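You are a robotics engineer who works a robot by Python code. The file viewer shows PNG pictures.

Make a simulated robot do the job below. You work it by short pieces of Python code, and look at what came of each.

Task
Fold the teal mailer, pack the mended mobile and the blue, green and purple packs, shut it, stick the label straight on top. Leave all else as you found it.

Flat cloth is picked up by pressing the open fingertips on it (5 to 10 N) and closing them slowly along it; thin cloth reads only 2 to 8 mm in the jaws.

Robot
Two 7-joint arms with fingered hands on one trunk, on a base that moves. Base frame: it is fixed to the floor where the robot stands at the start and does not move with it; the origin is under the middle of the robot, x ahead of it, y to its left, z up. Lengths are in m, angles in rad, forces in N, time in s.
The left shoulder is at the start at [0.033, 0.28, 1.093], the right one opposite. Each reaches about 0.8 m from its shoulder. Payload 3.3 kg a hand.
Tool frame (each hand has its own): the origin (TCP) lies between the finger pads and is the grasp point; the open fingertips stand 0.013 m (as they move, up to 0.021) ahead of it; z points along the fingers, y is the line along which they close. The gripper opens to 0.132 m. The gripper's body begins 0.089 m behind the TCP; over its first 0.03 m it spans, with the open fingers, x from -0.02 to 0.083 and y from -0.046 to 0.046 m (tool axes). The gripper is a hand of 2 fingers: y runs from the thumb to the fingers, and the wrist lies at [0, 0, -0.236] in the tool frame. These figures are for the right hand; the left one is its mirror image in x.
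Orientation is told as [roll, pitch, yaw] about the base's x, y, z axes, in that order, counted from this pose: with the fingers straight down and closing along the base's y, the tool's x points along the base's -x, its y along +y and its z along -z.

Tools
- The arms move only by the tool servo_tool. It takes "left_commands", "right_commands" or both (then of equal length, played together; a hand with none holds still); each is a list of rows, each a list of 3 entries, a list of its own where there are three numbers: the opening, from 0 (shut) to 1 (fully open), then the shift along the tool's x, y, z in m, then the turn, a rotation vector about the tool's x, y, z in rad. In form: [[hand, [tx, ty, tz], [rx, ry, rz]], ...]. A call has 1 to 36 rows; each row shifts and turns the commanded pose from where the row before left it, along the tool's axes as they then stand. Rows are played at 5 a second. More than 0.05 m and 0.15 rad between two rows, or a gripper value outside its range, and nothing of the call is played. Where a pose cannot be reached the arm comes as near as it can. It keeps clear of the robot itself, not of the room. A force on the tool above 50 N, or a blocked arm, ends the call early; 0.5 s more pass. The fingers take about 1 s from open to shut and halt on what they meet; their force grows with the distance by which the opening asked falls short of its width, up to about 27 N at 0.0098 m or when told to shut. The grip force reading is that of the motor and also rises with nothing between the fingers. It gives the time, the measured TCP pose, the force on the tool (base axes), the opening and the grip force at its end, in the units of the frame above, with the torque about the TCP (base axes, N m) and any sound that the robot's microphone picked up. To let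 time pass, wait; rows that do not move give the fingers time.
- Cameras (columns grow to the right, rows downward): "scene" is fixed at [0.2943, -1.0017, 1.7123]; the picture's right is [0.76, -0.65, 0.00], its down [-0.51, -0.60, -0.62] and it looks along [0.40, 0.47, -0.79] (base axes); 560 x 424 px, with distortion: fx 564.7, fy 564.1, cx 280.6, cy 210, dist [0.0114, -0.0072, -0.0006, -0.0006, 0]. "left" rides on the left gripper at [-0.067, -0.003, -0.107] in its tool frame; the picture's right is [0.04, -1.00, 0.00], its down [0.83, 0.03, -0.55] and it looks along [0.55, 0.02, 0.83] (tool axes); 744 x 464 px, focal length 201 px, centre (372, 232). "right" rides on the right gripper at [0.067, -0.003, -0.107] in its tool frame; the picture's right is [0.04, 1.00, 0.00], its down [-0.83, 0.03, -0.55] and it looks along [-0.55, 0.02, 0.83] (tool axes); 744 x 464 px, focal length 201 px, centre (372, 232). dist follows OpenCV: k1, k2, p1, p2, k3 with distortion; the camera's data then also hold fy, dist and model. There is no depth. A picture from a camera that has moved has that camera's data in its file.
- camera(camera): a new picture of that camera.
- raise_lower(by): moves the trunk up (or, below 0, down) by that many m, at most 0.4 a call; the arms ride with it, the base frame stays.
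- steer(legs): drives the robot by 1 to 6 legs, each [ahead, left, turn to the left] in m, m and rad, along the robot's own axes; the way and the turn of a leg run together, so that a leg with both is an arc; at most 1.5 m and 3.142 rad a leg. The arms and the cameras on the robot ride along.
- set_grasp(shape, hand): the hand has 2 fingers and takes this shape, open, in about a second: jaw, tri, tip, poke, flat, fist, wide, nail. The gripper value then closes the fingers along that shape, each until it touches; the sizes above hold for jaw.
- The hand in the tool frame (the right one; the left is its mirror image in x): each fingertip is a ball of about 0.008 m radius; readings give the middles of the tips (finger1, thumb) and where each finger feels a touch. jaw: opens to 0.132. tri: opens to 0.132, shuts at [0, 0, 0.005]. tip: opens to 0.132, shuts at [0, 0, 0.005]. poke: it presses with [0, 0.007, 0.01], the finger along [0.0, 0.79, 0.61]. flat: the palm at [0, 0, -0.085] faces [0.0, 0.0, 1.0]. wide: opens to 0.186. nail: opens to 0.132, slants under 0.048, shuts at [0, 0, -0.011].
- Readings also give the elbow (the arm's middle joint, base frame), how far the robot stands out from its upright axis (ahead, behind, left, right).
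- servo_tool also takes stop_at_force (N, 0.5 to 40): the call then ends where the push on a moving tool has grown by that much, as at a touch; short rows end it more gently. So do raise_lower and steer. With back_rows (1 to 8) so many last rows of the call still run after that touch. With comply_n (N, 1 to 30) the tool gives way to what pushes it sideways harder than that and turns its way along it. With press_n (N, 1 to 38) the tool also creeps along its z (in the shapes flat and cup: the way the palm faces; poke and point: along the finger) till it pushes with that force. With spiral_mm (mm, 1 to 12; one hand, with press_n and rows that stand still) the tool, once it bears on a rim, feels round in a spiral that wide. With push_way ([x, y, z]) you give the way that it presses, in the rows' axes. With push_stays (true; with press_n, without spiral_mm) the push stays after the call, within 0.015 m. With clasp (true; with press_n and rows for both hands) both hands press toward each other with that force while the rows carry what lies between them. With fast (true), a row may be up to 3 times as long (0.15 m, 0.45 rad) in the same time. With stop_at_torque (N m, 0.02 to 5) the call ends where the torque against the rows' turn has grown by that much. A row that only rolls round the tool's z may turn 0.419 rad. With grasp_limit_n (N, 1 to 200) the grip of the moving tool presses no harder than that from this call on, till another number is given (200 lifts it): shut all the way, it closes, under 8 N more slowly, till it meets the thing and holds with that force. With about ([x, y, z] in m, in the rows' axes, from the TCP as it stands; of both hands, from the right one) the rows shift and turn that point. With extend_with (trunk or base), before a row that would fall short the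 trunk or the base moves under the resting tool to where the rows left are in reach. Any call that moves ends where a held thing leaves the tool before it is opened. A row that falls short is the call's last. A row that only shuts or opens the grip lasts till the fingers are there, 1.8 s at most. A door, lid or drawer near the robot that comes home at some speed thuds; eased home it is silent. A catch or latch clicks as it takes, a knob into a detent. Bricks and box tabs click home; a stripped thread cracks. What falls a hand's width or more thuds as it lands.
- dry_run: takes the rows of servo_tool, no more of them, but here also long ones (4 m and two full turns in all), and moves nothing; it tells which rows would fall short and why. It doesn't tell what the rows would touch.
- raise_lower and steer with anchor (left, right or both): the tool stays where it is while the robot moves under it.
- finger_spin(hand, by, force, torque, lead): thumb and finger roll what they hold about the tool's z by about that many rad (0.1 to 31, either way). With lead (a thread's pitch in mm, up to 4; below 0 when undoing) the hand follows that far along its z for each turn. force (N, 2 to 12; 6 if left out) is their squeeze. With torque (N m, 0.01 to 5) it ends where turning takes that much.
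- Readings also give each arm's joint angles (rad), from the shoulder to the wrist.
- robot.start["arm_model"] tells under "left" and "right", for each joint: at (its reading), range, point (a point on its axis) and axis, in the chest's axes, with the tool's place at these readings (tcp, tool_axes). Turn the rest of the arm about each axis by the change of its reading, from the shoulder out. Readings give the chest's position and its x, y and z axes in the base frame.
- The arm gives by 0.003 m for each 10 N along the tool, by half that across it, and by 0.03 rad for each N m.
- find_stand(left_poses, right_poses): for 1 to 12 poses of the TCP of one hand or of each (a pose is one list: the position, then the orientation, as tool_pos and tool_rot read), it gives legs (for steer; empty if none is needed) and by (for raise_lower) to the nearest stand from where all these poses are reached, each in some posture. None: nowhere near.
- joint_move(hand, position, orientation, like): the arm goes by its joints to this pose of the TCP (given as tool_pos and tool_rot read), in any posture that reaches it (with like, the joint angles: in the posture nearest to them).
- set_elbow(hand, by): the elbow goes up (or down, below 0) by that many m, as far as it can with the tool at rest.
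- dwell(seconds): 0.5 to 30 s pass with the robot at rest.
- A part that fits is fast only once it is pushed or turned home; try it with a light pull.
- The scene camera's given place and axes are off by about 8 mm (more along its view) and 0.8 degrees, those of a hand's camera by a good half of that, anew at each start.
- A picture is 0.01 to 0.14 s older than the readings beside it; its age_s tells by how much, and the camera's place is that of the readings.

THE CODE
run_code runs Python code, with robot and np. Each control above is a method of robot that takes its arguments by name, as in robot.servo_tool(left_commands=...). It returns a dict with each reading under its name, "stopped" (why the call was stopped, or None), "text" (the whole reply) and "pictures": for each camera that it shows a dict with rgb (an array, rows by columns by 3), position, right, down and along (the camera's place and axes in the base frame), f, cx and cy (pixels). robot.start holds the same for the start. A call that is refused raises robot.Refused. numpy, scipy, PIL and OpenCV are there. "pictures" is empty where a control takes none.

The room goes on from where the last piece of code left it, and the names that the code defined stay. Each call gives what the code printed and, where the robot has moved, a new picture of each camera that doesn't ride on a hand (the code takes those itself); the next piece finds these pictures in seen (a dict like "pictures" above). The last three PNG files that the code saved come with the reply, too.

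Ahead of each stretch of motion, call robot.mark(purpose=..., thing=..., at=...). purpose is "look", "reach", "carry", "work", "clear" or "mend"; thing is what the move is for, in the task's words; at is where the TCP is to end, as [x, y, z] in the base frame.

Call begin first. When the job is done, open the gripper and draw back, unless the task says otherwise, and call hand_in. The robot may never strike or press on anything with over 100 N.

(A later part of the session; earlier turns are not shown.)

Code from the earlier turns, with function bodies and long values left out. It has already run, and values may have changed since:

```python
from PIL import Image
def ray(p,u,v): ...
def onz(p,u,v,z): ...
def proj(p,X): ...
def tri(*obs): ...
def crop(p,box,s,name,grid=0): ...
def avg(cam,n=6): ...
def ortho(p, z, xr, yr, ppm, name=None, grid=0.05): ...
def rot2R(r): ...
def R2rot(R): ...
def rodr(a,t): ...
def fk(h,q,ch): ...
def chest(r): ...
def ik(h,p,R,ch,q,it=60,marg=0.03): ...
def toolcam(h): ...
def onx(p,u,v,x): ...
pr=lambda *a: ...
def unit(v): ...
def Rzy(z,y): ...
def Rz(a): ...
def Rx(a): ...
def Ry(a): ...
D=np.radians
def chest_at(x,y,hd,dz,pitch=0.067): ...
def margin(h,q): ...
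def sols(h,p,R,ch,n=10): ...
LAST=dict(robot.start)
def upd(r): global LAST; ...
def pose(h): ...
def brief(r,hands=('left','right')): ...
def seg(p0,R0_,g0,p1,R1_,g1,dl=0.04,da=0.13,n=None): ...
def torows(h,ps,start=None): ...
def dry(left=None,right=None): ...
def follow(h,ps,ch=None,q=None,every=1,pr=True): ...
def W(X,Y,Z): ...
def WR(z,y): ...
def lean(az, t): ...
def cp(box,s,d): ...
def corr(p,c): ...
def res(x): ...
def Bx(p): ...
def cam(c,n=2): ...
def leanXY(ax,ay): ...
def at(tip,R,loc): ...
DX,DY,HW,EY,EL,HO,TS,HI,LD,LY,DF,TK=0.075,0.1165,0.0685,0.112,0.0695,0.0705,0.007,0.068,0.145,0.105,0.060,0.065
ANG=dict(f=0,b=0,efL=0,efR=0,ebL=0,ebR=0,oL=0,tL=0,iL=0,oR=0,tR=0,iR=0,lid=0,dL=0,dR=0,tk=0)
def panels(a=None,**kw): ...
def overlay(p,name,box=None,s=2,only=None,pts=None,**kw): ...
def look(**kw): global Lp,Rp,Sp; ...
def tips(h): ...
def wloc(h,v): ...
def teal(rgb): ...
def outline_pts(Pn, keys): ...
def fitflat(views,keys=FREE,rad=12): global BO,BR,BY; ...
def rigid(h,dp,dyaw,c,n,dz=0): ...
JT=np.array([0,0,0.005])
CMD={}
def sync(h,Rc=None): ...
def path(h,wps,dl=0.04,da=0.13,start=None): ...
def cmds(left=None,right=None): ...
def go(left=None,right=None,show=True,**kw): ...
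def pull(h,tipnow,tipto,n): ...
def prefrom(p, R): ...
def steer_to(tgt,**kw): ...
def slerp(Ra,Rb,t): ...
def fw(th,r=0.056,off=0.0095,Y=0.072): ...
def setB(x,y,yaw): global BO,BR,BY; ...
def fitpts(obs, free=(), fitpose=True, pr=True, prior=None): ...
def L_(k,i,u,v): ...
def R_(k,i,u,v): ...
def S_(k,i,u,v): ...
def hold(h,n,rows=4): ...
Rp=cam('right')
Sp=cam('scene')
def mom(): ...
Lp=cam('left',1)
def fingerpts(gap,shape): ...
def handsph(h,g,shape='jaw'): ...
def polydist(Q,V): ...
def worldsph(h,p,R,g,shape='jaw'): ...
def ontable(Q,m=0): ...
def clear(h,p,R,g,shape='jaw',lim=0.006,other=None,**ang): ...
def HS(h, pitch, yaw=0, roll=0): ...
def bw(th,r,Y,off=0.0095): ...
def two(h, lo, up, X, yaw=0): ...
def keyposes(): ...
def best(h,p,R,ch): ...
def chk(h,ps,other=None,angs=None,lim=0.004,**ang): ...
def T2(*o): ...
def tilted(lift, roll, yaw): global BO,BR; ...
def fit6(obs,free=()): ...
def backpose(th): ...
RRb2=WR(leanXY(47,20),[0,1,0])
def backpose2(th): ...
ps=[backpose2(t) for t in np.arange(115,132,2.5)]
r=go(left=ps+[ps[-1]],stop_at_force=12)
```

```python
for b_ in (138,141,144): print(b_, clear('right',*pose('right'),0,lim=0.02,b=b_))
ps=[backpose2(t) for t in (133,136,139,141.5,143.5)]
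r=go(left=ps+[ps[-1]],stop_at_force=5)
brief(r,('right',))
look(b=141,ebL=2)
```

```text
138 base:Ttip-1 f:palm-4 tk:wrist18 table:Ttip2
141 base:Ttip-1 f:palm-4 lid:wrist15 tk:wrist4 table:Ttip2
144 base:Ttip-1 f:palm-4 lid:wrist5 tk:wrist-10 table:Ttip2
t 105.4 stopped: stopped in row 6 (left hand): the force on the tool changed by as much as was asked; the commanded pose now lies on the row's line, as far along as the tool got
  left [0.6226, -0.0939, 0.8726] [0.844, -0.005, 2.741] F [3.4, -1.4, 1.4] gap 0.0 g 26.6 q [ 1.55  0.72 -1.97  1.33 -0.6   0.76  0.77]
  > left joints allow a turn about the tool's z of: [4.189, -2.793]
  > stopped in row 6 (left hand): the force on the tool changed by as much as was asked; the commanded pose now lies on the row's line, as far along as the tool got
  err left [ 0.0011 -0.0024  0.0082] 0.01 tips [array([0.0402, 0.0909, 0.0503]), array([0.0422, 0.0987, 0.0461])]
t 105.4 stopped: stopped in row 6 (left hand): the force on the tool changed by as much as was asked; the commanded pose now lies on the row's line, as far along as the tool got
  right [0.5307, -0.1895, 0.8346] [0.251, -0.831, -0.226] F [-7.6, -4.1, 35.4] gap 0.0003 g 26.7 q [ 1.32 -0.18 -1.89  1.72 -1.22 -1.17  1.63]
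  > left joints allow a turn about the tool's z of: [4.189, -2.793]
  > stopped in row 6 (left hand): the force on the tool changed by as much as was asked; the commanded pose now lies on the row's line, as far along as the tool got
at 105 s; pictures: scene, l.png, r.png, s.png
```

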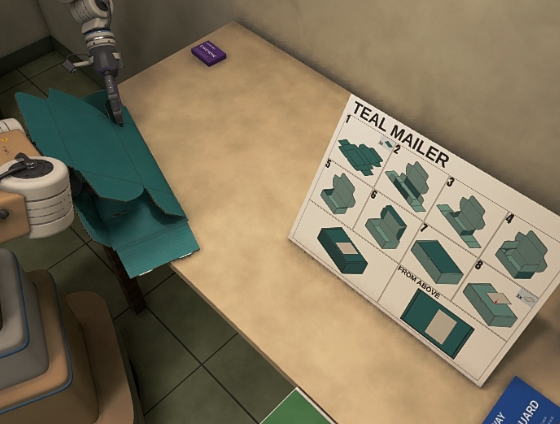

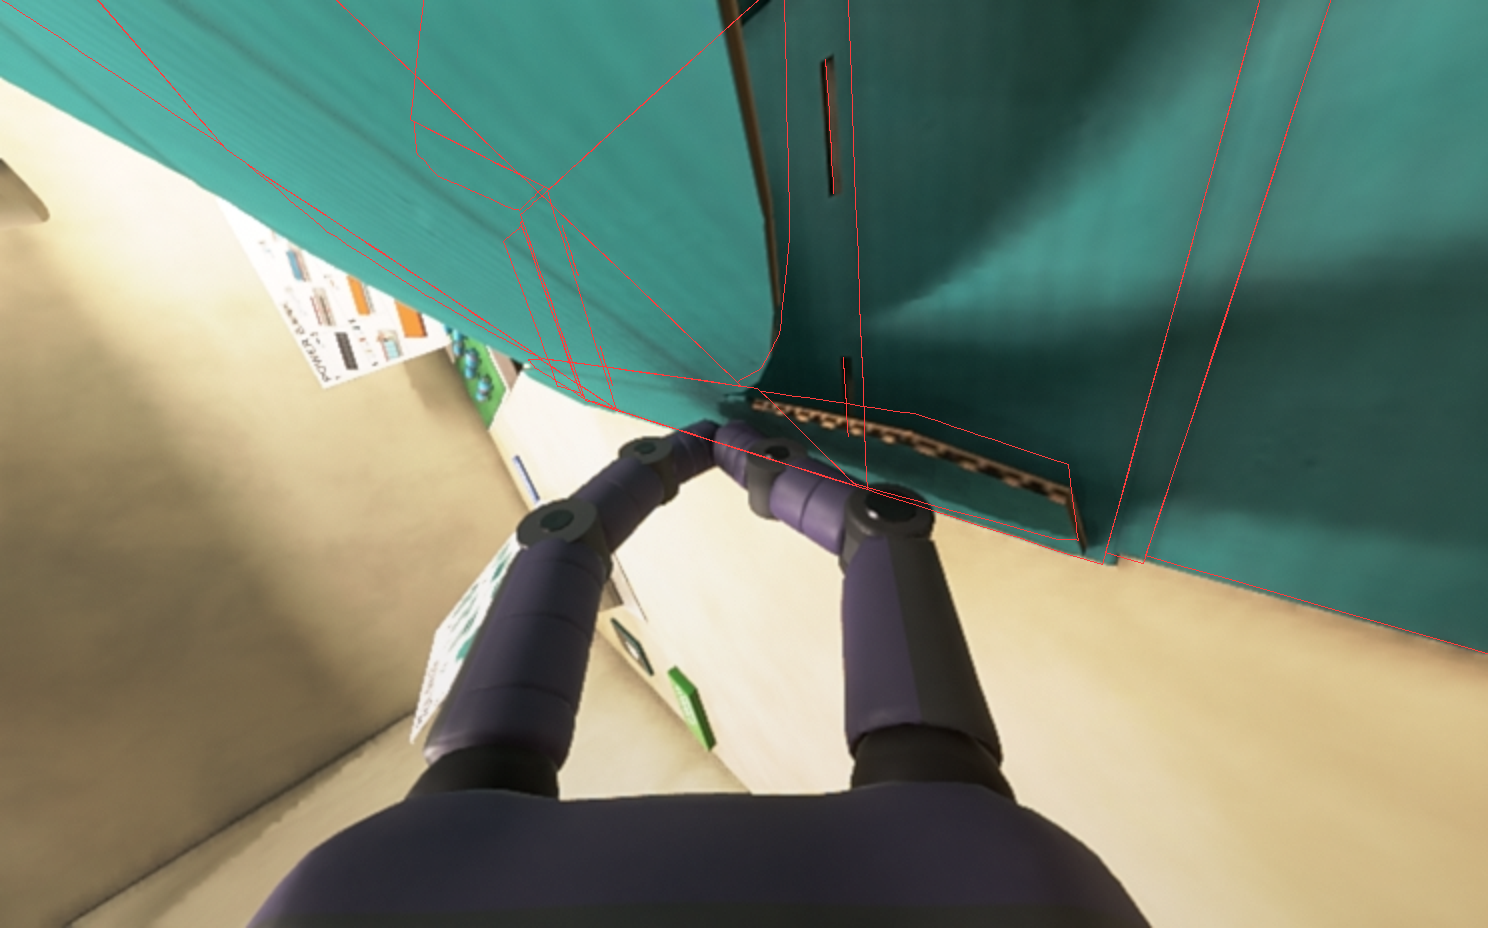

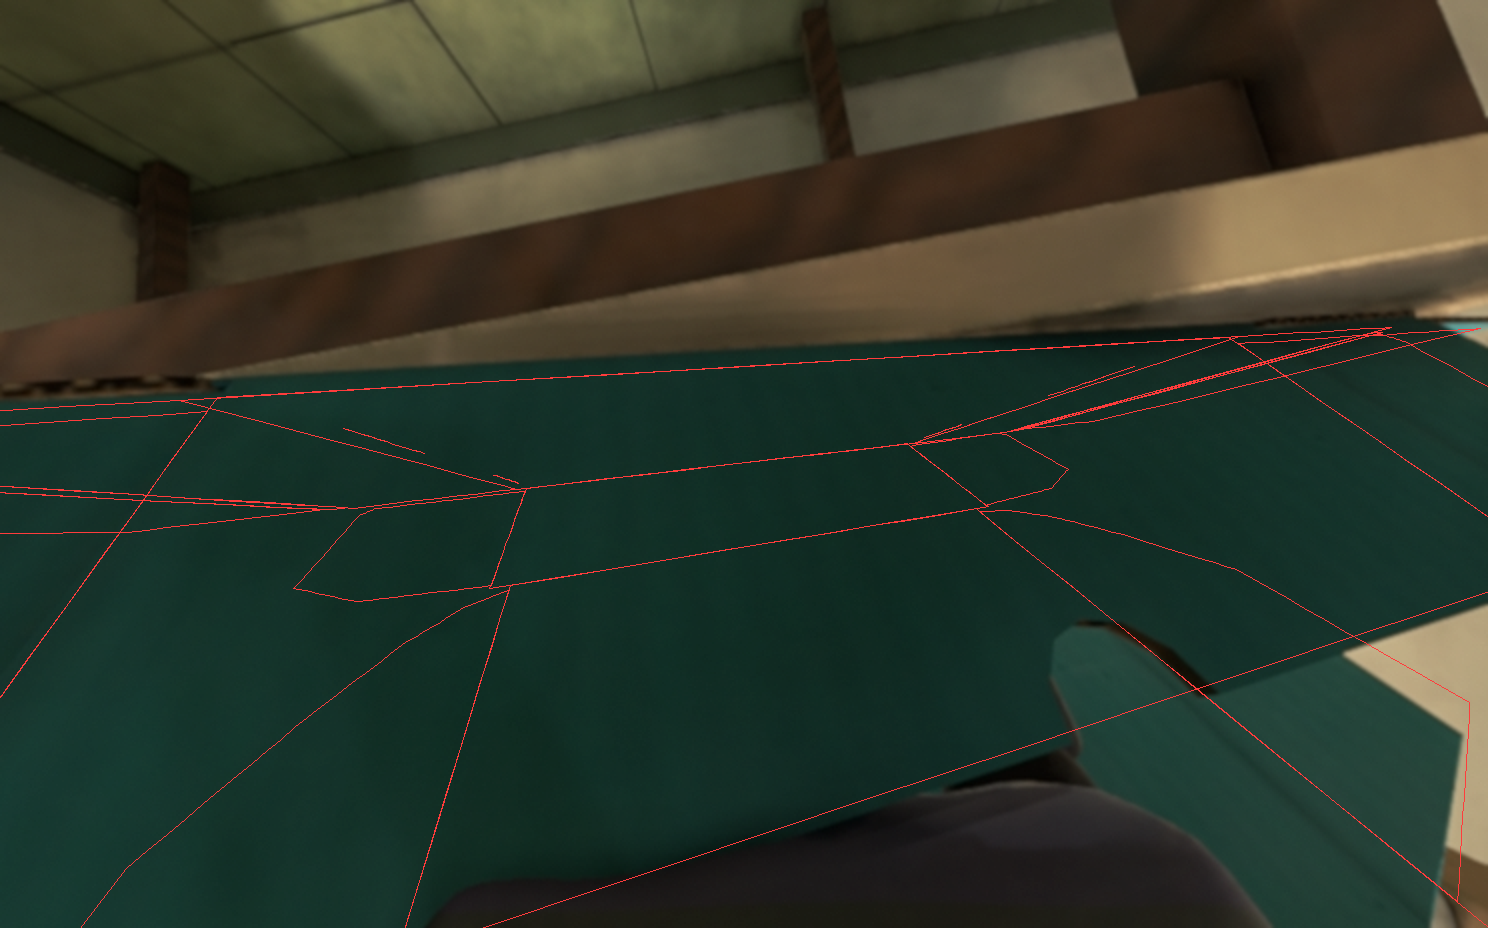

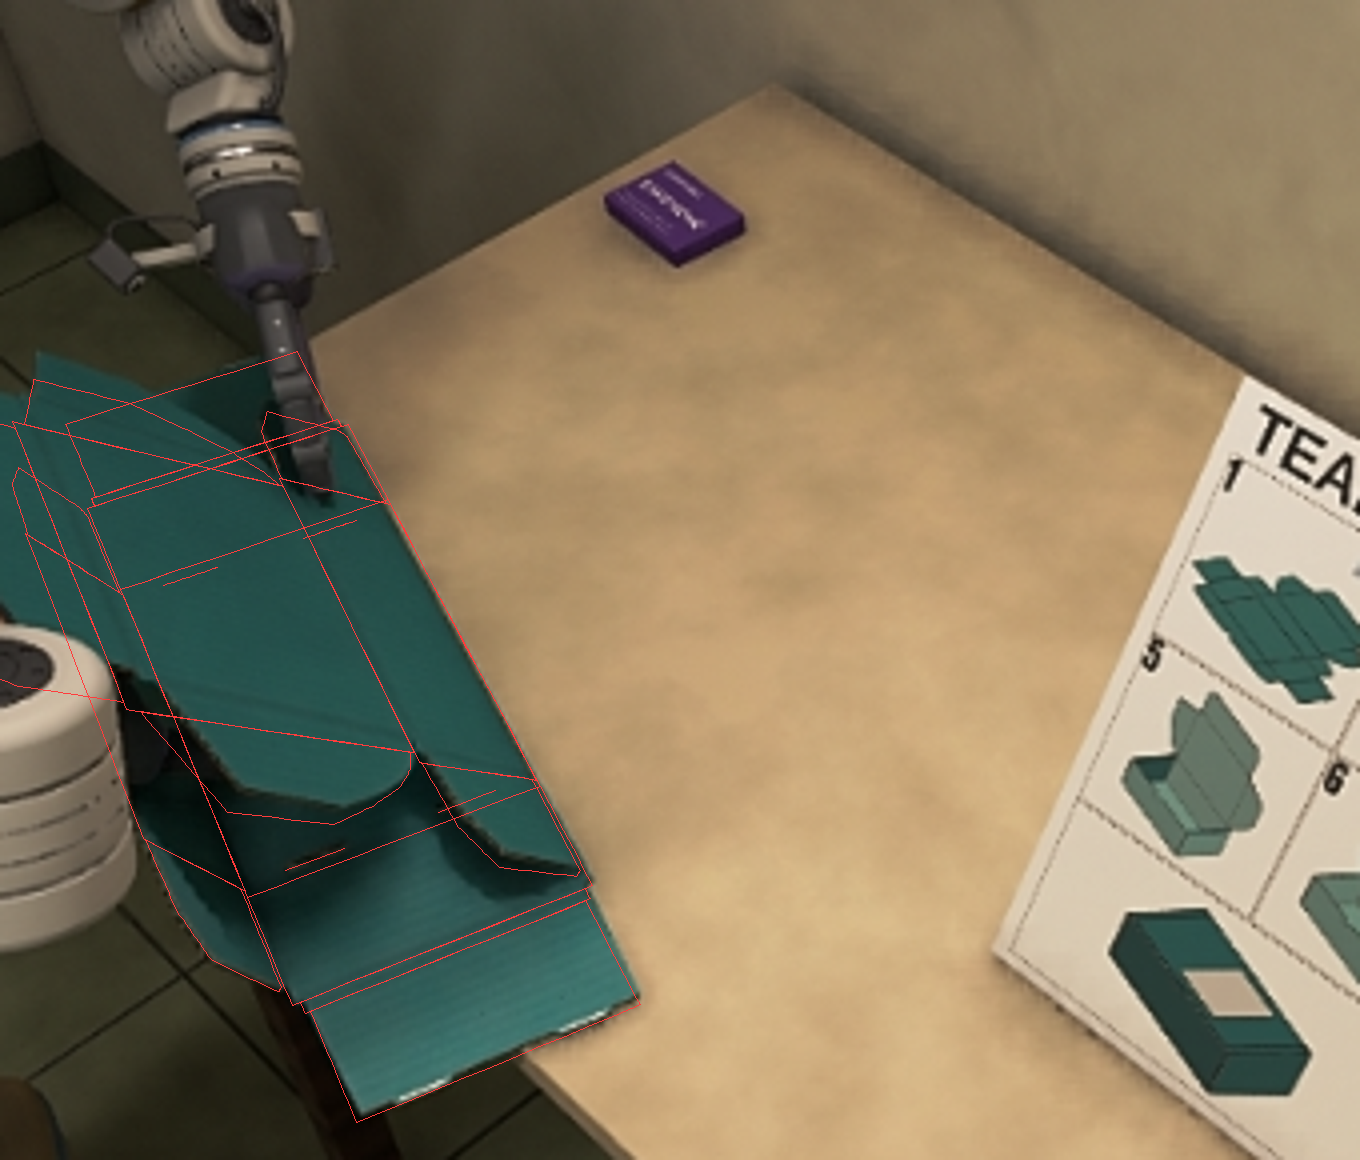

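```python
def earpt(h,w,th,e,r,s,off=0.0095):
    sx=1 if w=='b' else -1; t=1 if h=='left' else -1; a=D(th); e=D(e)
    u=np.array([sx*np.cos(a),0,np.sin(a)]); n=np.array([-sx*np.sin(a),0,np.cos(a)]); Y=np.array([0,t,0.])
    v=Y*np.cos(e)+n*np.sin(e); on=Y*np.sin(e)-n*np.cos(e)
    return W(*(np.array([sx*DX,t*EY,0])+r*u+s*v+off*on))
sync('left',CMD['left'][1]); print(Bx(CMD['left'][0]),Bx(pose('left')[0]))
def tp(h,P,pitch,yaw,roll,g=0):
    R=HS(h,pitch,yaw,roll); return at(P,R,JT),R,g
L=[tp('left',bw(122,0.056,0.098,0.011),41,-10,0),tp('left',bw(106,0.056,0.098,0.011),41,-12,2),tp('left',bw(90,0.055,0.10,0.012),41,-15,7),
   tp('left',bw(76,0.052,0.106,0.013),42,-18,12),tp('left',bw(68,0.046,0.125,0.014),43,-21,13),tp('left',bw(66,0.036,0.15,0.014),44,-24,10),tp('left',bw(66,0.028,0.168,0.014),45,-25,8)]
bs=[122,106,90,76,72,72,72]
angs=[dict(b=b_,ebL=6,f=62) for b_ in bs]
RRh2=WR(leanXY(20,20),[0,1,0])
print(Bx(CMD['right'][0]),tips('right'))
tip0=np.mean(tips('right'),0)
R_=[]
for i,f_ in enumerate([0,0,0.15,0.4,0.65,0.88,1]):
    R=slerp(RRb2,RRh2,f_); z=[0.0085,0.0105,0.014,0.016,0.015,0.012,0.0095][i]
    R_.append((at(W(tip0[0]+(0.0-tip0[0])*f_,tip0[1]+(-0.02-tip0[1])*f_,z),R,JT),R,0))
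chk('left',L,other=R_,angs=angs); chk('right',R_,angs=[dict(b=b_,f=f_) for b_,f_ in zip(bs,[62,62,66,70,78,78,78])])
follow('left',L,every=2); follow('right',R_,every=3)
dry(left=L,right=R_);
```

```text
[0.0418 0.1018 0.0477] [0.0414 0.0991 0.0505]
[-0.0271 -0.0152  0.0017] [array([-0.0262, -0.0054,  0.0102]), array([-0.0264, -0.0153,  0.0117])]
   left 0 b:Ttip0 ebL:Tdist1
   left 1 b:Ttip1 ebL:Tdist3
   left 2 b:Ftip3 lid:Fdist3
   left 3 b:Fdist2 lid:Fmid-1 dL:Fmid-3
   left 4 dL:Fmid0
   left 5 ebL:Fmid4
   left 6 ebL:Fmid3
   right 0 base:Ttip-1 f:palm-4 table:Ttip2
   right 1 base:Ttip1 f:palm-2 table:Ttip4
   right 2 base:Ttip4
   right 5 base:Ttip1
   right 6 base:Ttip-1 f:cam2 table:Ttip2
0 [ 1.55  0.67 -1.97  1.23 -0.6   0.82  0.76] e 0.0 m 0.59 elb [0.53 0.21 1.17]
2 [ 1.55  0.44 -2.11  0.8  -0.63  1.13  0.76] e 0.0 m 0.46 elb [0.54 0.15 1.16]
4 [ 1.36  0.24 -2.38  0.2  -0.    1.57  1.26] e 0.0011 m 0.17 elb [0.53 0.1  1.1 ]
6 [ 1.3   0.26 -2.43  0.08  0.    1.67  1.07] e 0.0099 m 0.04 elb [0.53 0.1  1.09]
0 [ 1.33 -0.18 -1.89  1.71 -1.19 -1.14  1.6 ] e 0.0 m 0.22 elb [ 0.37 -0.41  1.11]
3 [ 1.42 -0.08 -1.81  1.71 -1.07 -0.84  1.46] e 0.0001 m 0.32 elb [ 0.37 -0.44  1.14]
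6 [ 1.44  0.   -1.72  1.5  -1.   -0.4   1.24] e 0.0 m 0.4 elb [ 0.37 -0.46  1.15]
DRY 7 left hand would fall short: row 6 (row 6: the arm is stretched; short by 0.009 m and 0.035 rad; the last pose is in reach with the trunk moved by -0.05 m; with extend_with the robot looks for a place from which the rows are in reach)
left fingertips at the last pose, as now bent (base frame): [[0.692, -0.044, 0.845], [0.696, -0.037, 0.841]]
right fingertips at the last pose, as now bent (base frame): [[0.557, -0.193, 0.833], [0.555, -0.202, 0.833]]
at 105 s; pictures: scene
```

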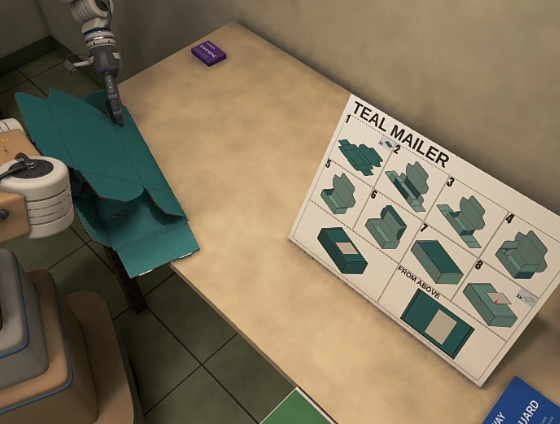

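```python
L=[tp('left',bw(122,0.056,0.098,0.011),40,-10,0),tp('left',bw(106,0.056,0.098,0.011),38,-10,5),tp('left',bw(90,0.054,0.10,0.012),35,-11,12),
   tp('left',bw(76,0.051,0.106,0.013),32,-12,20),tp('left',bw(68,0.046,0.125,0.014),30,-12,24),tp('left',bw(66,0.038,0.15,0.014),30,-12,24),tp('left',bw(66,0.031,0.171,0.014),30,-12,22)]
chk('left',L,other=R_,angs=angs)
follow('left',L,every=2)
for hh in [(20,20,[0,1,0]),(15,20,[0,1,0]),(15,15,[0.3,1,0]),(15,15,[-0.3,1,0])]:
    R=WR(leanXY(*hh[:2]),hh[2]); p=at(W(0,-0.02,0.0085),R,JT)
    print(hh,clear('right',p,R,0,lim=0.02,f=88,b=80), ik('right',p,R,chest(LAST),np.array(LAST['right_joint angles']))[0].round(2))
dry(left=L,right=R_);
```

```text
left 0 b:Ttip0 ebL:Tdist1
   left 1 b:Ttip1 ebL:Tdist2
   left 2 b:Tdist2 ebL:Tdist2
   left 3 b:Ttip4 ebL:Tdist4
0 [ 1.54  0.68 -1.97  1.22 -0.59  0.84  0.76] e 0.0 m 0.6 elb [0.53 0.21 1.17]
2 [ 1.47  0.52 -1.99  0.82 -0.6   1.12  0.87] e 0.0 m 0.57 elb [0.54 0.17 1.15]
4 [ 1.25  0.32 -2.12  0.2  -0.    1.57  1.47] e 0.002 m 0.17 elb [0.52 0.12 1.08]
6 [ 1.26  0.47 -2.14  0.36  0.    1.53  1.37] e 0.012 m 0.33 elb [0.53 0.16 1.09]
(20, 20, [0, 1, 0]) base:Ttip-2 f:cam8 table:Ttip1 [ 1.48 -0.01 -1.78  1.51 -0.95 -0.37  1.28]
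(15, 20, [0, 1, 0]) base:Ttip-2 f:cam9 table:Ttip1 [ 1.48 -0.02 -1.75  1.42 -0.98 -0.24  1.24]
(15, 15, [0.3, 1, 0]) base:Ttip-2 f:cam16 table:Ttip1 [ 1.39 -0.09 -1.57  1.31 -1.2  -0.36  1.47]
(15, 15, [-0.3, 1, 0]) base:Ttip-1 f:cam6 table:Ttip2 [ 1.55 -0.11 -1.82  1.36 -1.02 -0.2   1.05]
DRY 7 left hand would fall short: row 6, 7 (row 6: the arm is stretched; short by 0.005 m and 0.0 rad; the last pose is in reach with the trunk moved by -0.15 m; with extend_with the robot looks for a place from which the rows are in reach)
left fingertips at the last pose, as now bent (base frame): [[0.697, -0.041, 0.849], [0.697, -0.034, 0.843]]
right fingertips at the last pose, as now bent (base frame): [[0.557, -0.193, 0.833], [0.555, -0.202, 0.833]]
at 105 s; pictures: scene
```

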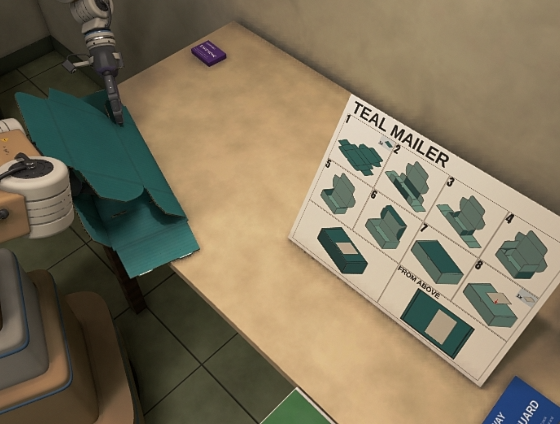

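```python
L=[tp('left',bw(122,0.056,0.098,0.011),40,-10,0),tp('left',bw(106,0.056,0.098,0.011),38,-10,5),tp('left',bw(90,0.054,0.10,0.012),35,-9,14),
   tp('left',bw(76,0.051,0.106,0.013),33,-7,25),tp('left',bw(68,0.046,0.125,0.014),31,-4,30),tp('left',bw(67,0.038,0.15,0.014),30,-1,30),tp('left',bw(67,0.031,0.171,0.014),30,1,28)]
RRh2=WR(leanXY(15,18),[0.3,1,0])
R_=[]
for i,f_ in enumerate([0,0,0.15,0.4,0.65,0.88,1]):
    R=slerp(RRb2,RRh2,f_); z=[0.0085,0.0115,0.015,0.017,0.016,0.013,0.0105][i]
    R_.append((at(W(tip0[0]+(0.0-tip0[0])*f_,tip0[1]+(-0.02-tip0[1])*f_,z),R,JT),R,0))
chk('left',L,other=R_,angs=angs,lim=0.006); chk('right',R_,angs=[dict(b=b_,f=f_) for b_,f_ in zip(bs,[62,62,66,70,78,78,78])])
follow('left',L,every=1)
dry(left=L,right=R_);
```

```text
left 0 b:Ttip0 ebL:Tdist1
   left 1 b:Ttip1 ebL:Tdist2 lid:Fdist5
   left 2 b:Tdist2 ebL:Tdist2 lid:Fdist5
   left 3 b:Tdist2 ebL:Tmid-2 lid:Fdist6 dL:Fmid6
   left 4 ebL:Tmid-1
   left 5 ebL:Tmid4
   right 0 base:Ttip-1 f:palm-4 table:Ttip2
   right 1 base:Ttip2 f:palm-1
   right 5 base:Ttip2
   right 6 base:Ttip-0 table:Ttip3
0 [ 1.54  0.68 -1.97  1.22 -0.59  0.84  0.76] e 0.0 m 0.6 elb [0.53 0.21 1.17]
1 [ 1.52  0.62 -1.96  1.08 -0.6   0.93  0.81] e 0.0001 m 0.6 elb [0.54 0.2  1.16]
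2 [ 1.47  0.56 -1.94  0.89 -0.61  1.05  0.92] e 0.0001 m 0.62 elb [0.54 0.18 1.15]
3 [ 1.41  0.51 -1.92  0.72 -0.63  1.13  1.05] e 0.0001 m 0.65 elb [0.54 0.17 1.13]
4 [ 1.36  0.52 -1.88  0.65 -0.63  1.18  1.11] e 0.0001 m 0.61 elb [0.53 0.17 1.12]
5 [ 1.32  0.59 -1.83  0.67 -0.63  1.16  1.09] e 0.0 m 0.64 elb [0.53 0.19 1.11]
6 [ 1.29  0.65 -1.82  0.7  -0.62  1.15  1.05] e 0.0 m 0.66 elb [0.52 0.21 1.11]
DRY 7 every row is in reach
left fingertips at the last pose, as now bent (base frame): [[0.698, -0.041, 0.849], [0.695, -0.034, 0.844]]
right fingertips at the last pose, as now bent (base frame): [[0.56, -0.194, 0.835], [0.555, -0.202, 0.834]]
at 105 s; pictures: scene
```

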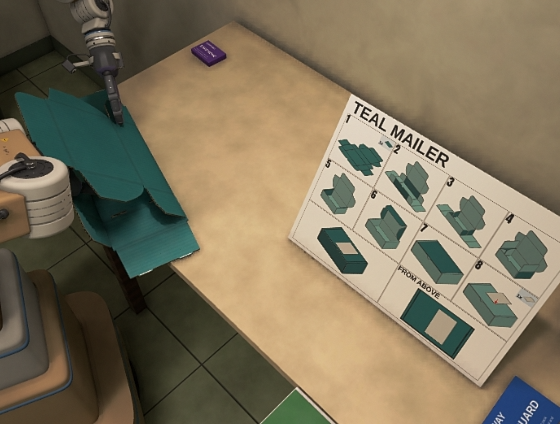

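```python
L=[tp('left',bw(124,0.056,0.098,0.011),40,-10,0),tp('left',bw(108,0.056,0.098,0.011),38,-10,5),tp('left',bw(92,0.054,0.099,0.012),35,-9,11),
   tp('left',bw(77,0.051,0.104,0.013),33,-7,17),tp('left',bw(68,0.046,0.122,0.015),31,-4,21),tp('left',bw(67,0.038,0.148,0.015),30,-1,23),tp('left',bw(67,0.031,0.171,0.014),30,1,23)]
sync('right',RRb2)
Rr_=[(*CMD['right'],0)]*4+R_[1:]
chk('left',L,other=Rr_,angs=angs,lim=0.004)
robot.mark(purpose='reach',thing='teal mailer left back ear',at=L[-1][0].round(3).tolist())
r=go(left=L,right=Rr_)
ANG.update(f=78,b=73,ebL=5)
look()
```

```text
left 0 b:Ttip-2 ebL:Tdist-1
   left 1 b:Ttip-1 ebL:Tdist-0 lid:Fdist3
   left 2 b:Tdist0 ebL:Tdist1 lid:Fdist3
   left 3 b:Tdist2 ebL:Tmid2 lid:Fmid2 dL:Fmid1
Traceback (most recent call last):
  File "code68", line 7, in <module>
    r=go(left=L,right=Rr_)
  File "code28", line 27, in go
    d,c=cmds(left,right); r=upd(robot.servo_tool(**c,**kw))
                                ~~~~~~~~~~~~~~~~^^^^^^^^^^
Refused: row 7 steps farther than a row can; nothing moved
at 105 s; pictures: scene
```

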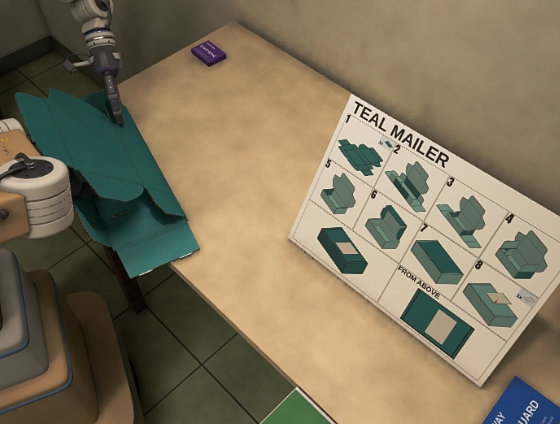

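```python
def dens(h,ps): return path(h,[(p,R,g,1) for p,R,g in ps])
R_=[]
for f_,z in zip([0,0.13,0.32,0.52,0.72,0.9,1],[0.0115,0.015,0.017,0.017,0.015,0.0125,0.0105]):
    R=slerp(RRb2,RRh2,f_); R_.append((at(W(tip0[0]+(0.0-tip0[0])*f_,tip0[1]+(-0.02-tip0[1])*f_,z),R,JT),R,0))
Rr_=dens('right',[(*CMD['right'],0)]*4+R_); L=dens('left',L); print(len(L),len(Rr_))
r=go(left=L,right=Rr_)
ANG.update(f=78,b=73,ebL=5)
look()
```

```text
7 11
t 108.8 stopped: None
  left [0.6988, -0.032, 0.8469] [1.009, -0.344, -3.137] F [-0.1, 0.9, -0.2] gap 0.0 g 27.6 q [ 1.3   0.69 -1.81  0.77 -0.6   1.11  0.98]
  right [0.5555, -0.2018, 0.8383] [0.361, -0.16, -0.514] F [-0.2, -0.4, -0.8] gap 0.0003 g 27.3 q [ 1.35 -0.04 -1.5   1.38 -1.22 -0.42  1.46]
  > left joints allow a turn about the tool's z of: [5.236, -2.443]
  > right joints allow a turn about the tool's z of: [1.745, -4.014]
  err left [ 0.0025  0.0002 -0.0008] 0.004 tips [array([0.1048, 0.1682, 0.0258]), array([0.1019, 0.175 , 0.0205])]
  err right [0.0007 0.0005 0.0011] 0.007 tips [array([ 0.0019, -0.0134,  0.0147]), array([-0.0012, -0.0228,  0.0126])]
at 109 s; pictures: scene, l.png, r.png, s.png
```

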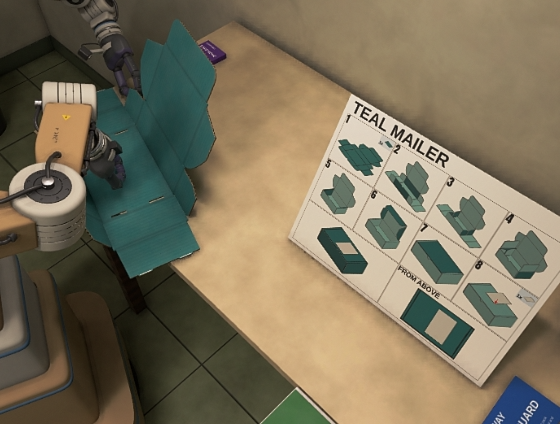

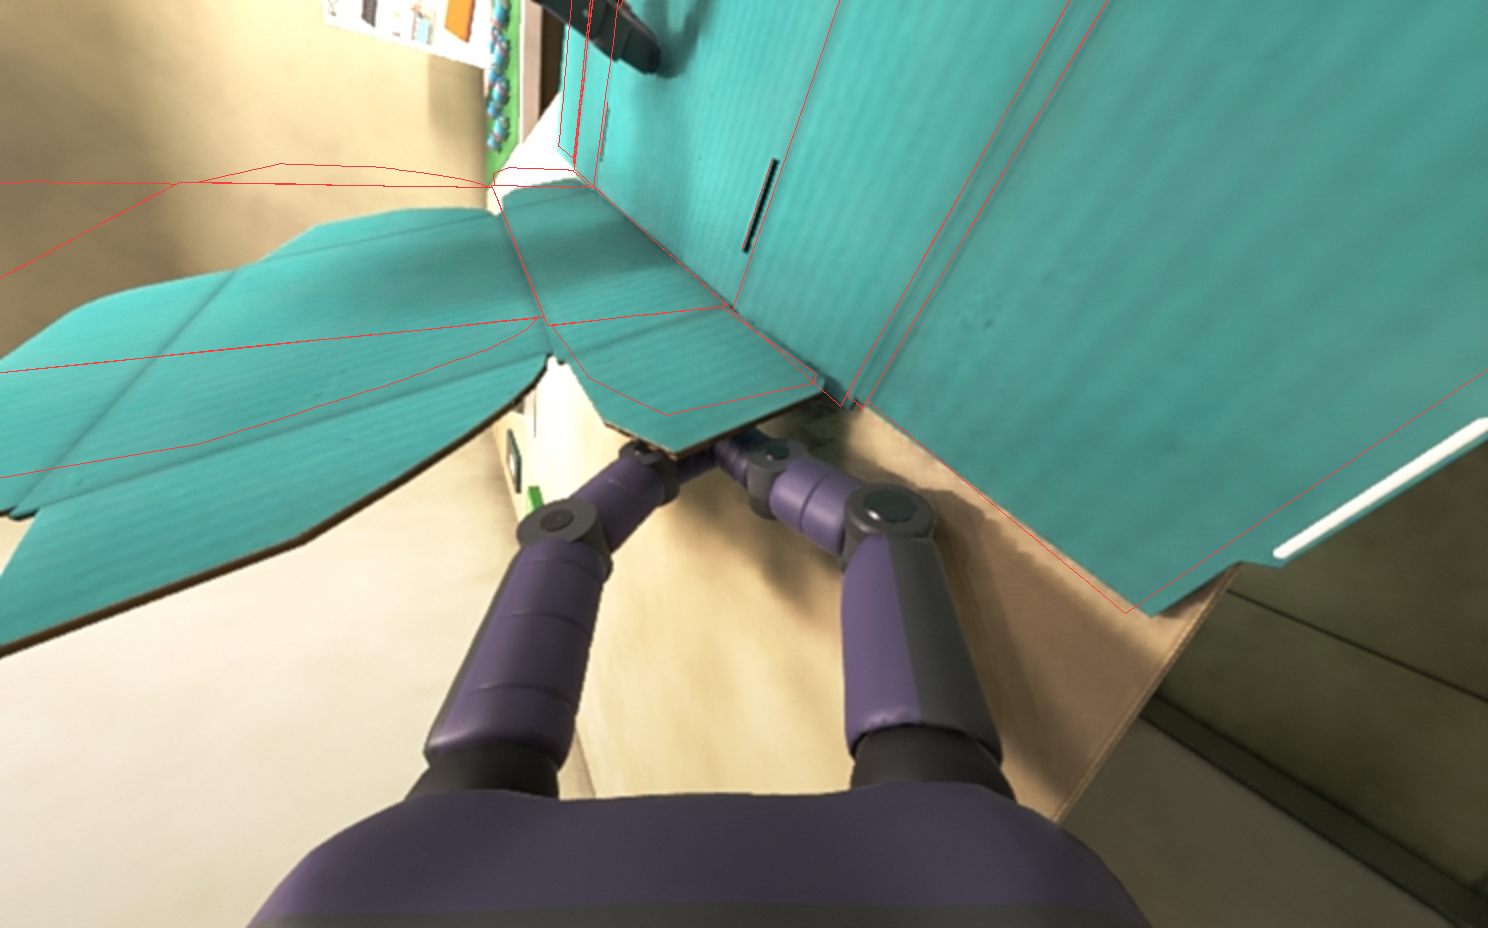

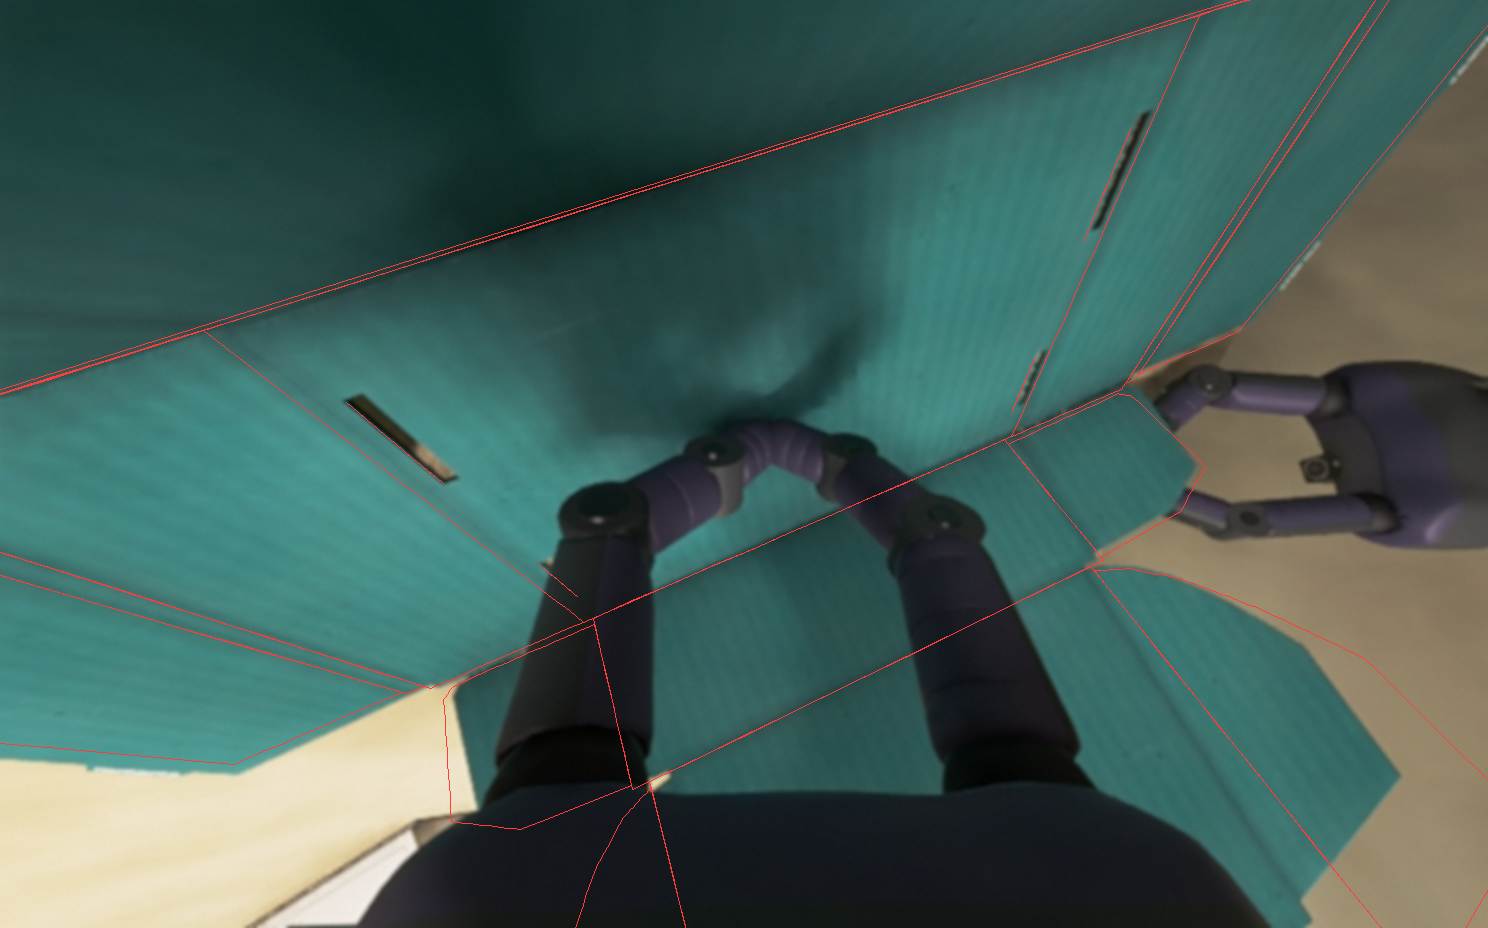

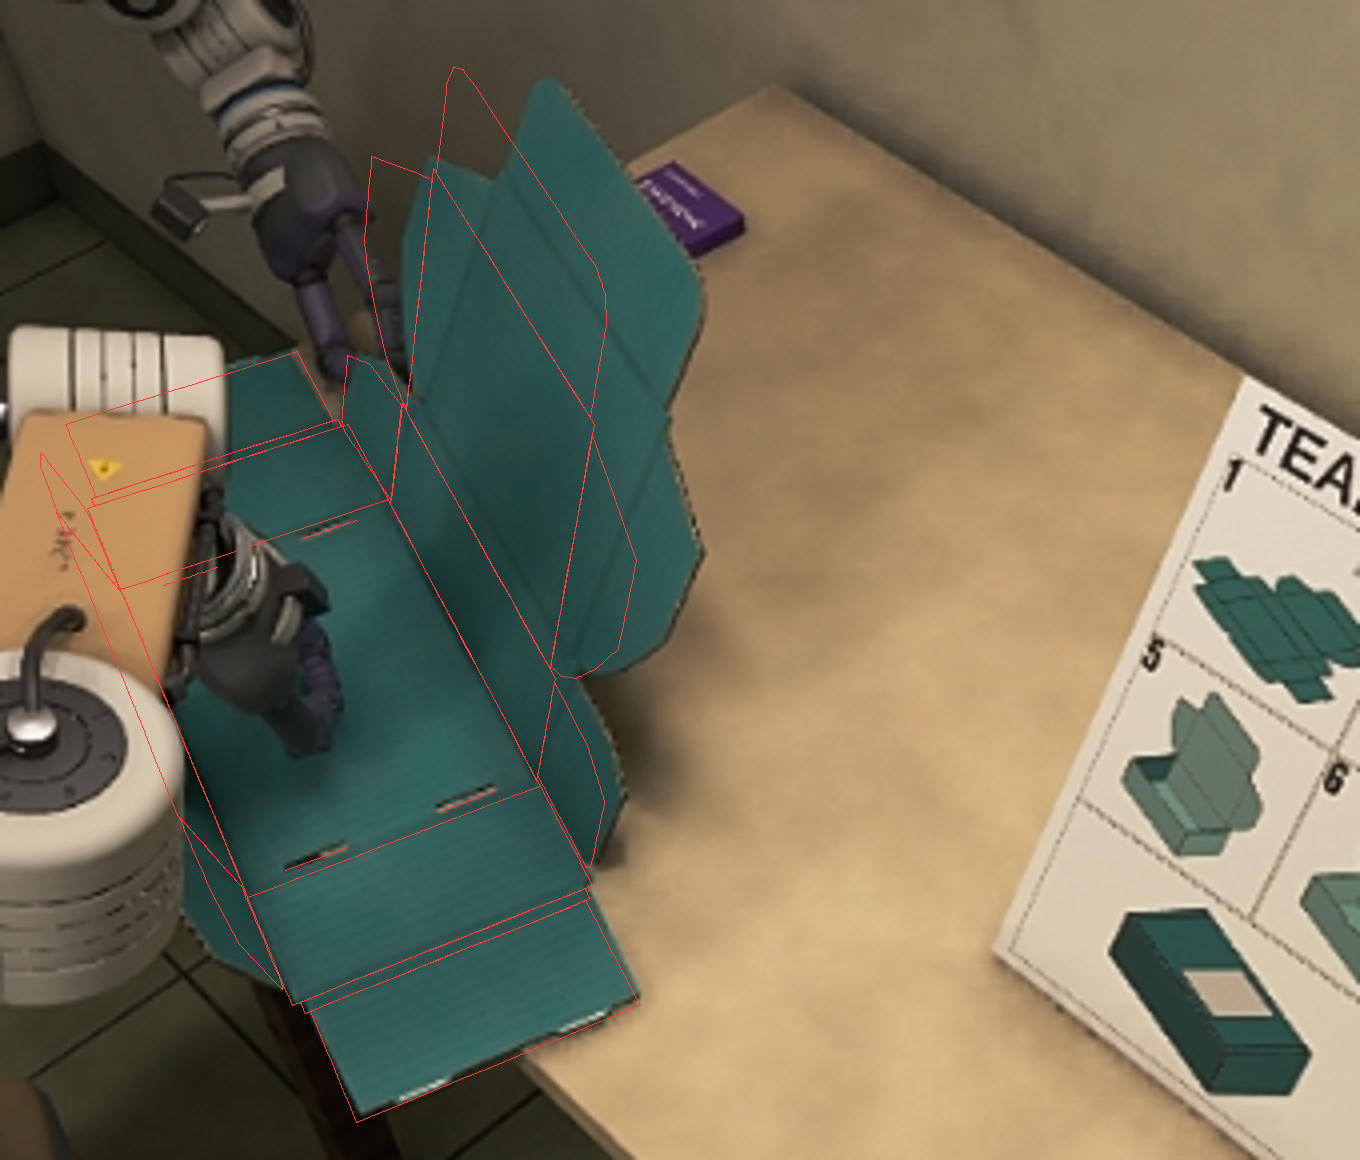

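```python
fitpts([S_('dL',6,497,183),S_('dL',5,432,157),S_('dR',5,703,550),S_('dR',4,668,640),S_('dR',6,668,415),S_('iR',2,638,999),S_('iR',3,357,1117),
 L_('b',2,568,362),L_('ebL',3,678,452),L_('ebL',4,603,424),L_('sL1',0,775,160),L_('sL1',1,746,252),L_('dL',5,0,655),L_('dL',4,303,543),
 R_('sL-1',0,1096,228) if callable(R_) else (Rp,'sL-1',0,1096/2-.5,228/2-.5),(Rp,'sL-1',1,1147/2-.5,112/2-.5),(Rp,'sR-1',0,450/2-.5,482/2-.5),(Rp,'sR-1',1,352/2-.5,397/2-.5),(Rp,'ebL',3,1197/2-.5,465/2-.5)],free=('b','ebL','dL','lid'))
def R_(k,i,u,v): return (Rp,k,i,u/2-.5,v/2-.5)
overlay(Lp,'l.png'); overlay(Sp,'s.png',box=(40,130,200,290),s=7,f=68)
```

```text
pose [ 0.5593 -0.1785 -0.2103] {'b': 60.2, 'ebL': 4.1, 'dL': 6.7, 'lid': 1.6} res [ 1.7 -0.2  1.3 -0.1  1.4  0.7  0.2  0.3  0.9  4.   0.   0.1 -0.2  0.5 -1.5  0.1 -0.7 -0.3  1.3 -2.2  2.6 -5.5  1.4 -4.1 -7.7  6.4  1.6  0.5 -1.1  0.7 -2.3
  1.1 -0.2 -1.8  0.4 -0.7 -2.6  2.1]
at 109 s; pictures: l.png, s.png
```

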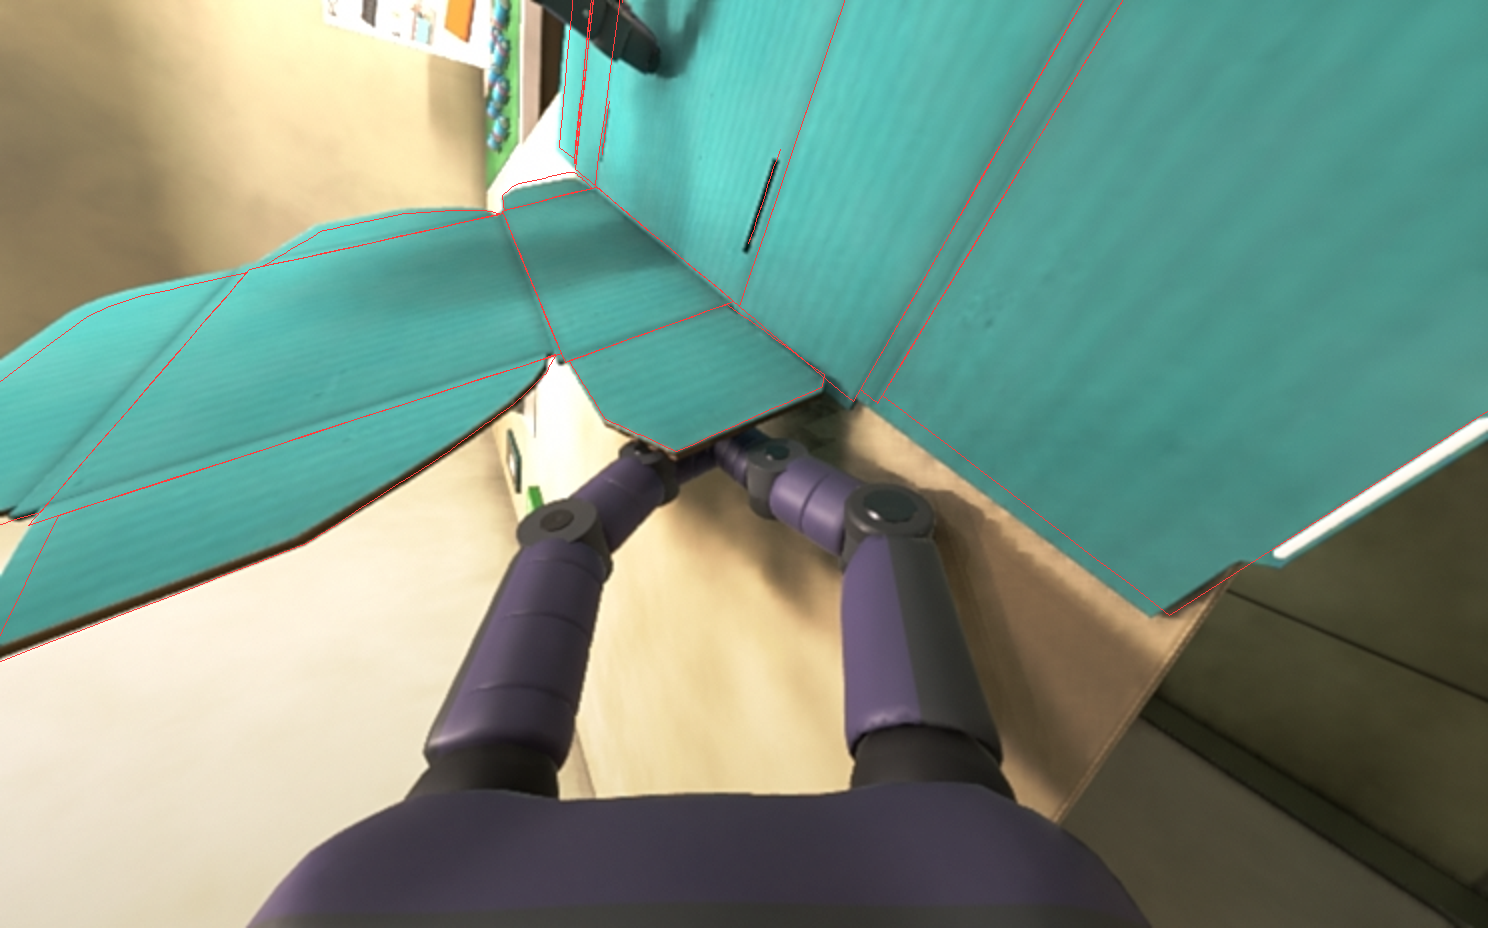

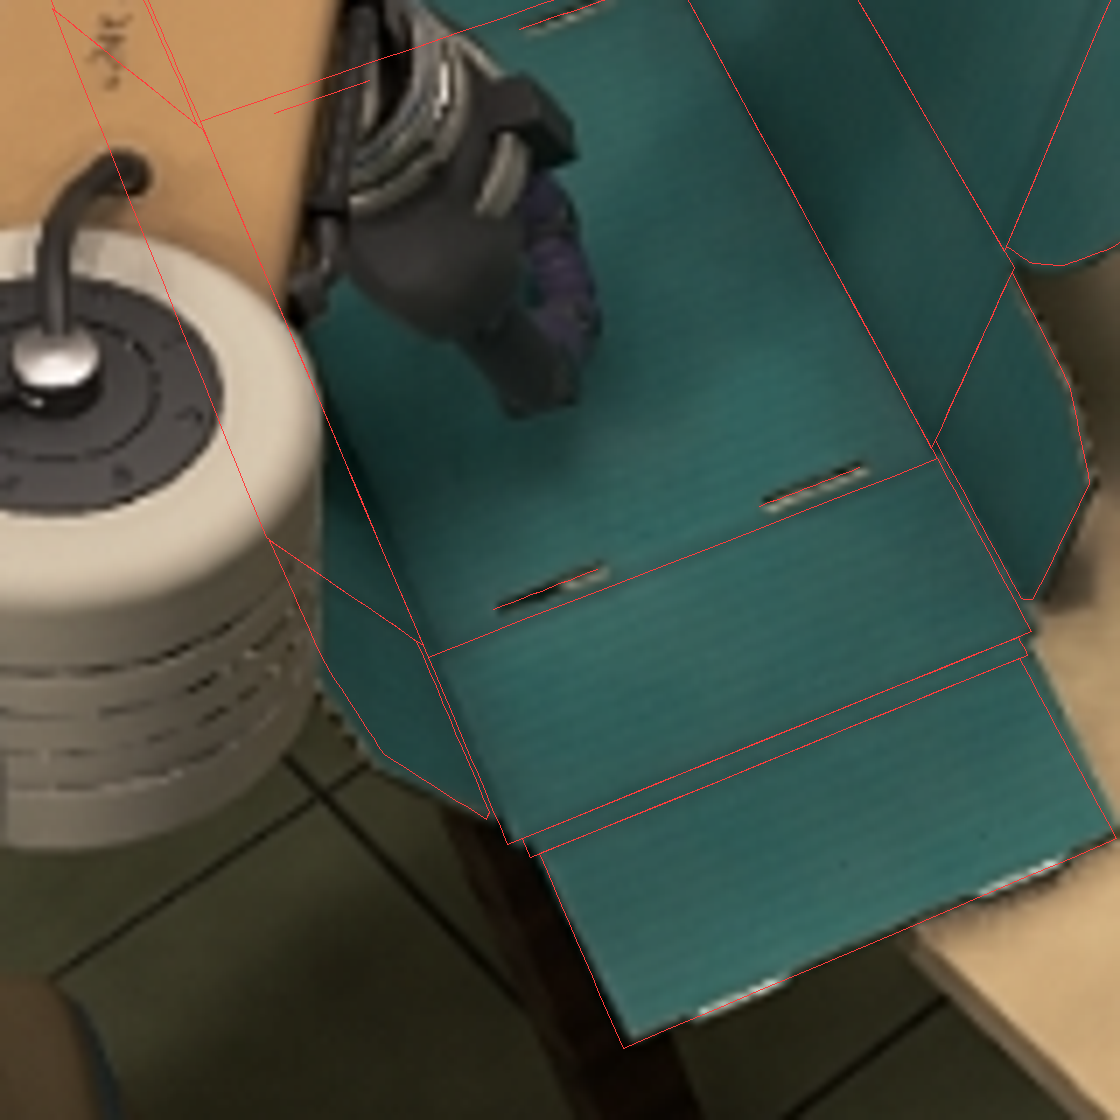

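```python
ANG.update(f=66,lid=0)
def earpath(h,w,es,bs,rs,ss,ori):
    out=[];an=[]
    for e in es:
        I=lambda v: float(np.interp(e,[0,25,55,90,130],v))
        out.append(tp(h,earpt(h,w,I(bs),e,I(rs),I(ss)),I(ori[0]),I(ori[1]),I(ori[2])))
        an.append({w:I(bs),'e'+w+('L' if h=='left' else 'R'):e})
    return out,an
es=[6,16,28,42,57,72,87,101,113,123,130]
L,an=earpath('left','b',es,[68,74,72,66,60],[0.034,0.032,0.029,0.025,0.021],[0.058,0.056,0.053,0.051,0.05],[[30,32,35,37,37],[1,1,4,8,12],[21,14,8,2,0]])
print([Bx(p+R@JT).round(3).tolist() for p,R,g in L])
chk('left',L,other=[(*CMD['right'],0)],angs=an,lim=0.004)
follow('left',L,every=3); dry(left=L);
```

```text
[[0.09, 0.17, 0.03], [0.079, 0.169, 0.033], [0.067, 0.166, 0.035], [0.056, 0.159, 0.038], [0.047, 0.149, 0.04], [0.041, 0.137, 0.042], [0.039, 0.124, 0.043], [0.039, 0.112, 0.044], [0.041, 0.101, 0.043], [0.044, 0.093, 0.042], [0.047, 0.087, 0.04]]
   left 0 ebL:Fdist-1
   left 1 ebL:Fdist-1
   left 2 ebL:Fdist-1
   left 3 ebL:Fdist-2
   left 4 ebL:Fdist-2
   left 5 ebL:Ftip-3
   left 6 ebL:Ftip-3
   left 7 ebL:Ftip-2
   left 8 ebL:Ftip-2
   left 9 ebL:Ftip-1
   left 10 ebL:Ftip-1
0 [ 1.3   0.79 -1.74  0.95 -0.63  1.    0.93] e 0.0 m 0.82 elb [0.52 0.25 1.12]
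3 [ 1.28  0.97 -1.66  1.34 -0.61  0.73  0.9 ] e 0.0 m 0.85 elb [0.5  0.29 1.13]
6 [ 1.26  1.03 -1.61  1.63 -0.55  0.44  0.94] e 0.0 m 0.88 elb [0.49 0.3  1.13]
9 [ 1.23  0.98 -1.6   1.69 -0.5   0.29  1.  ] e 0.0002 m 0.82 elb [0.49 0.29 1.12]
10 [ 1.23  0.96 -1.59  1.69 -0.49  0.27  1.01] e 0.0001 m 0.82 elb [0.49 0.29 1.12]
DRY 11 every row is in reach
left fingertips at the last pose, as now bent (base frame): [[0.624, -0.108, 0.866], [0.624, -0.1, 0.861]]
at 109 s; pictures: scene
```

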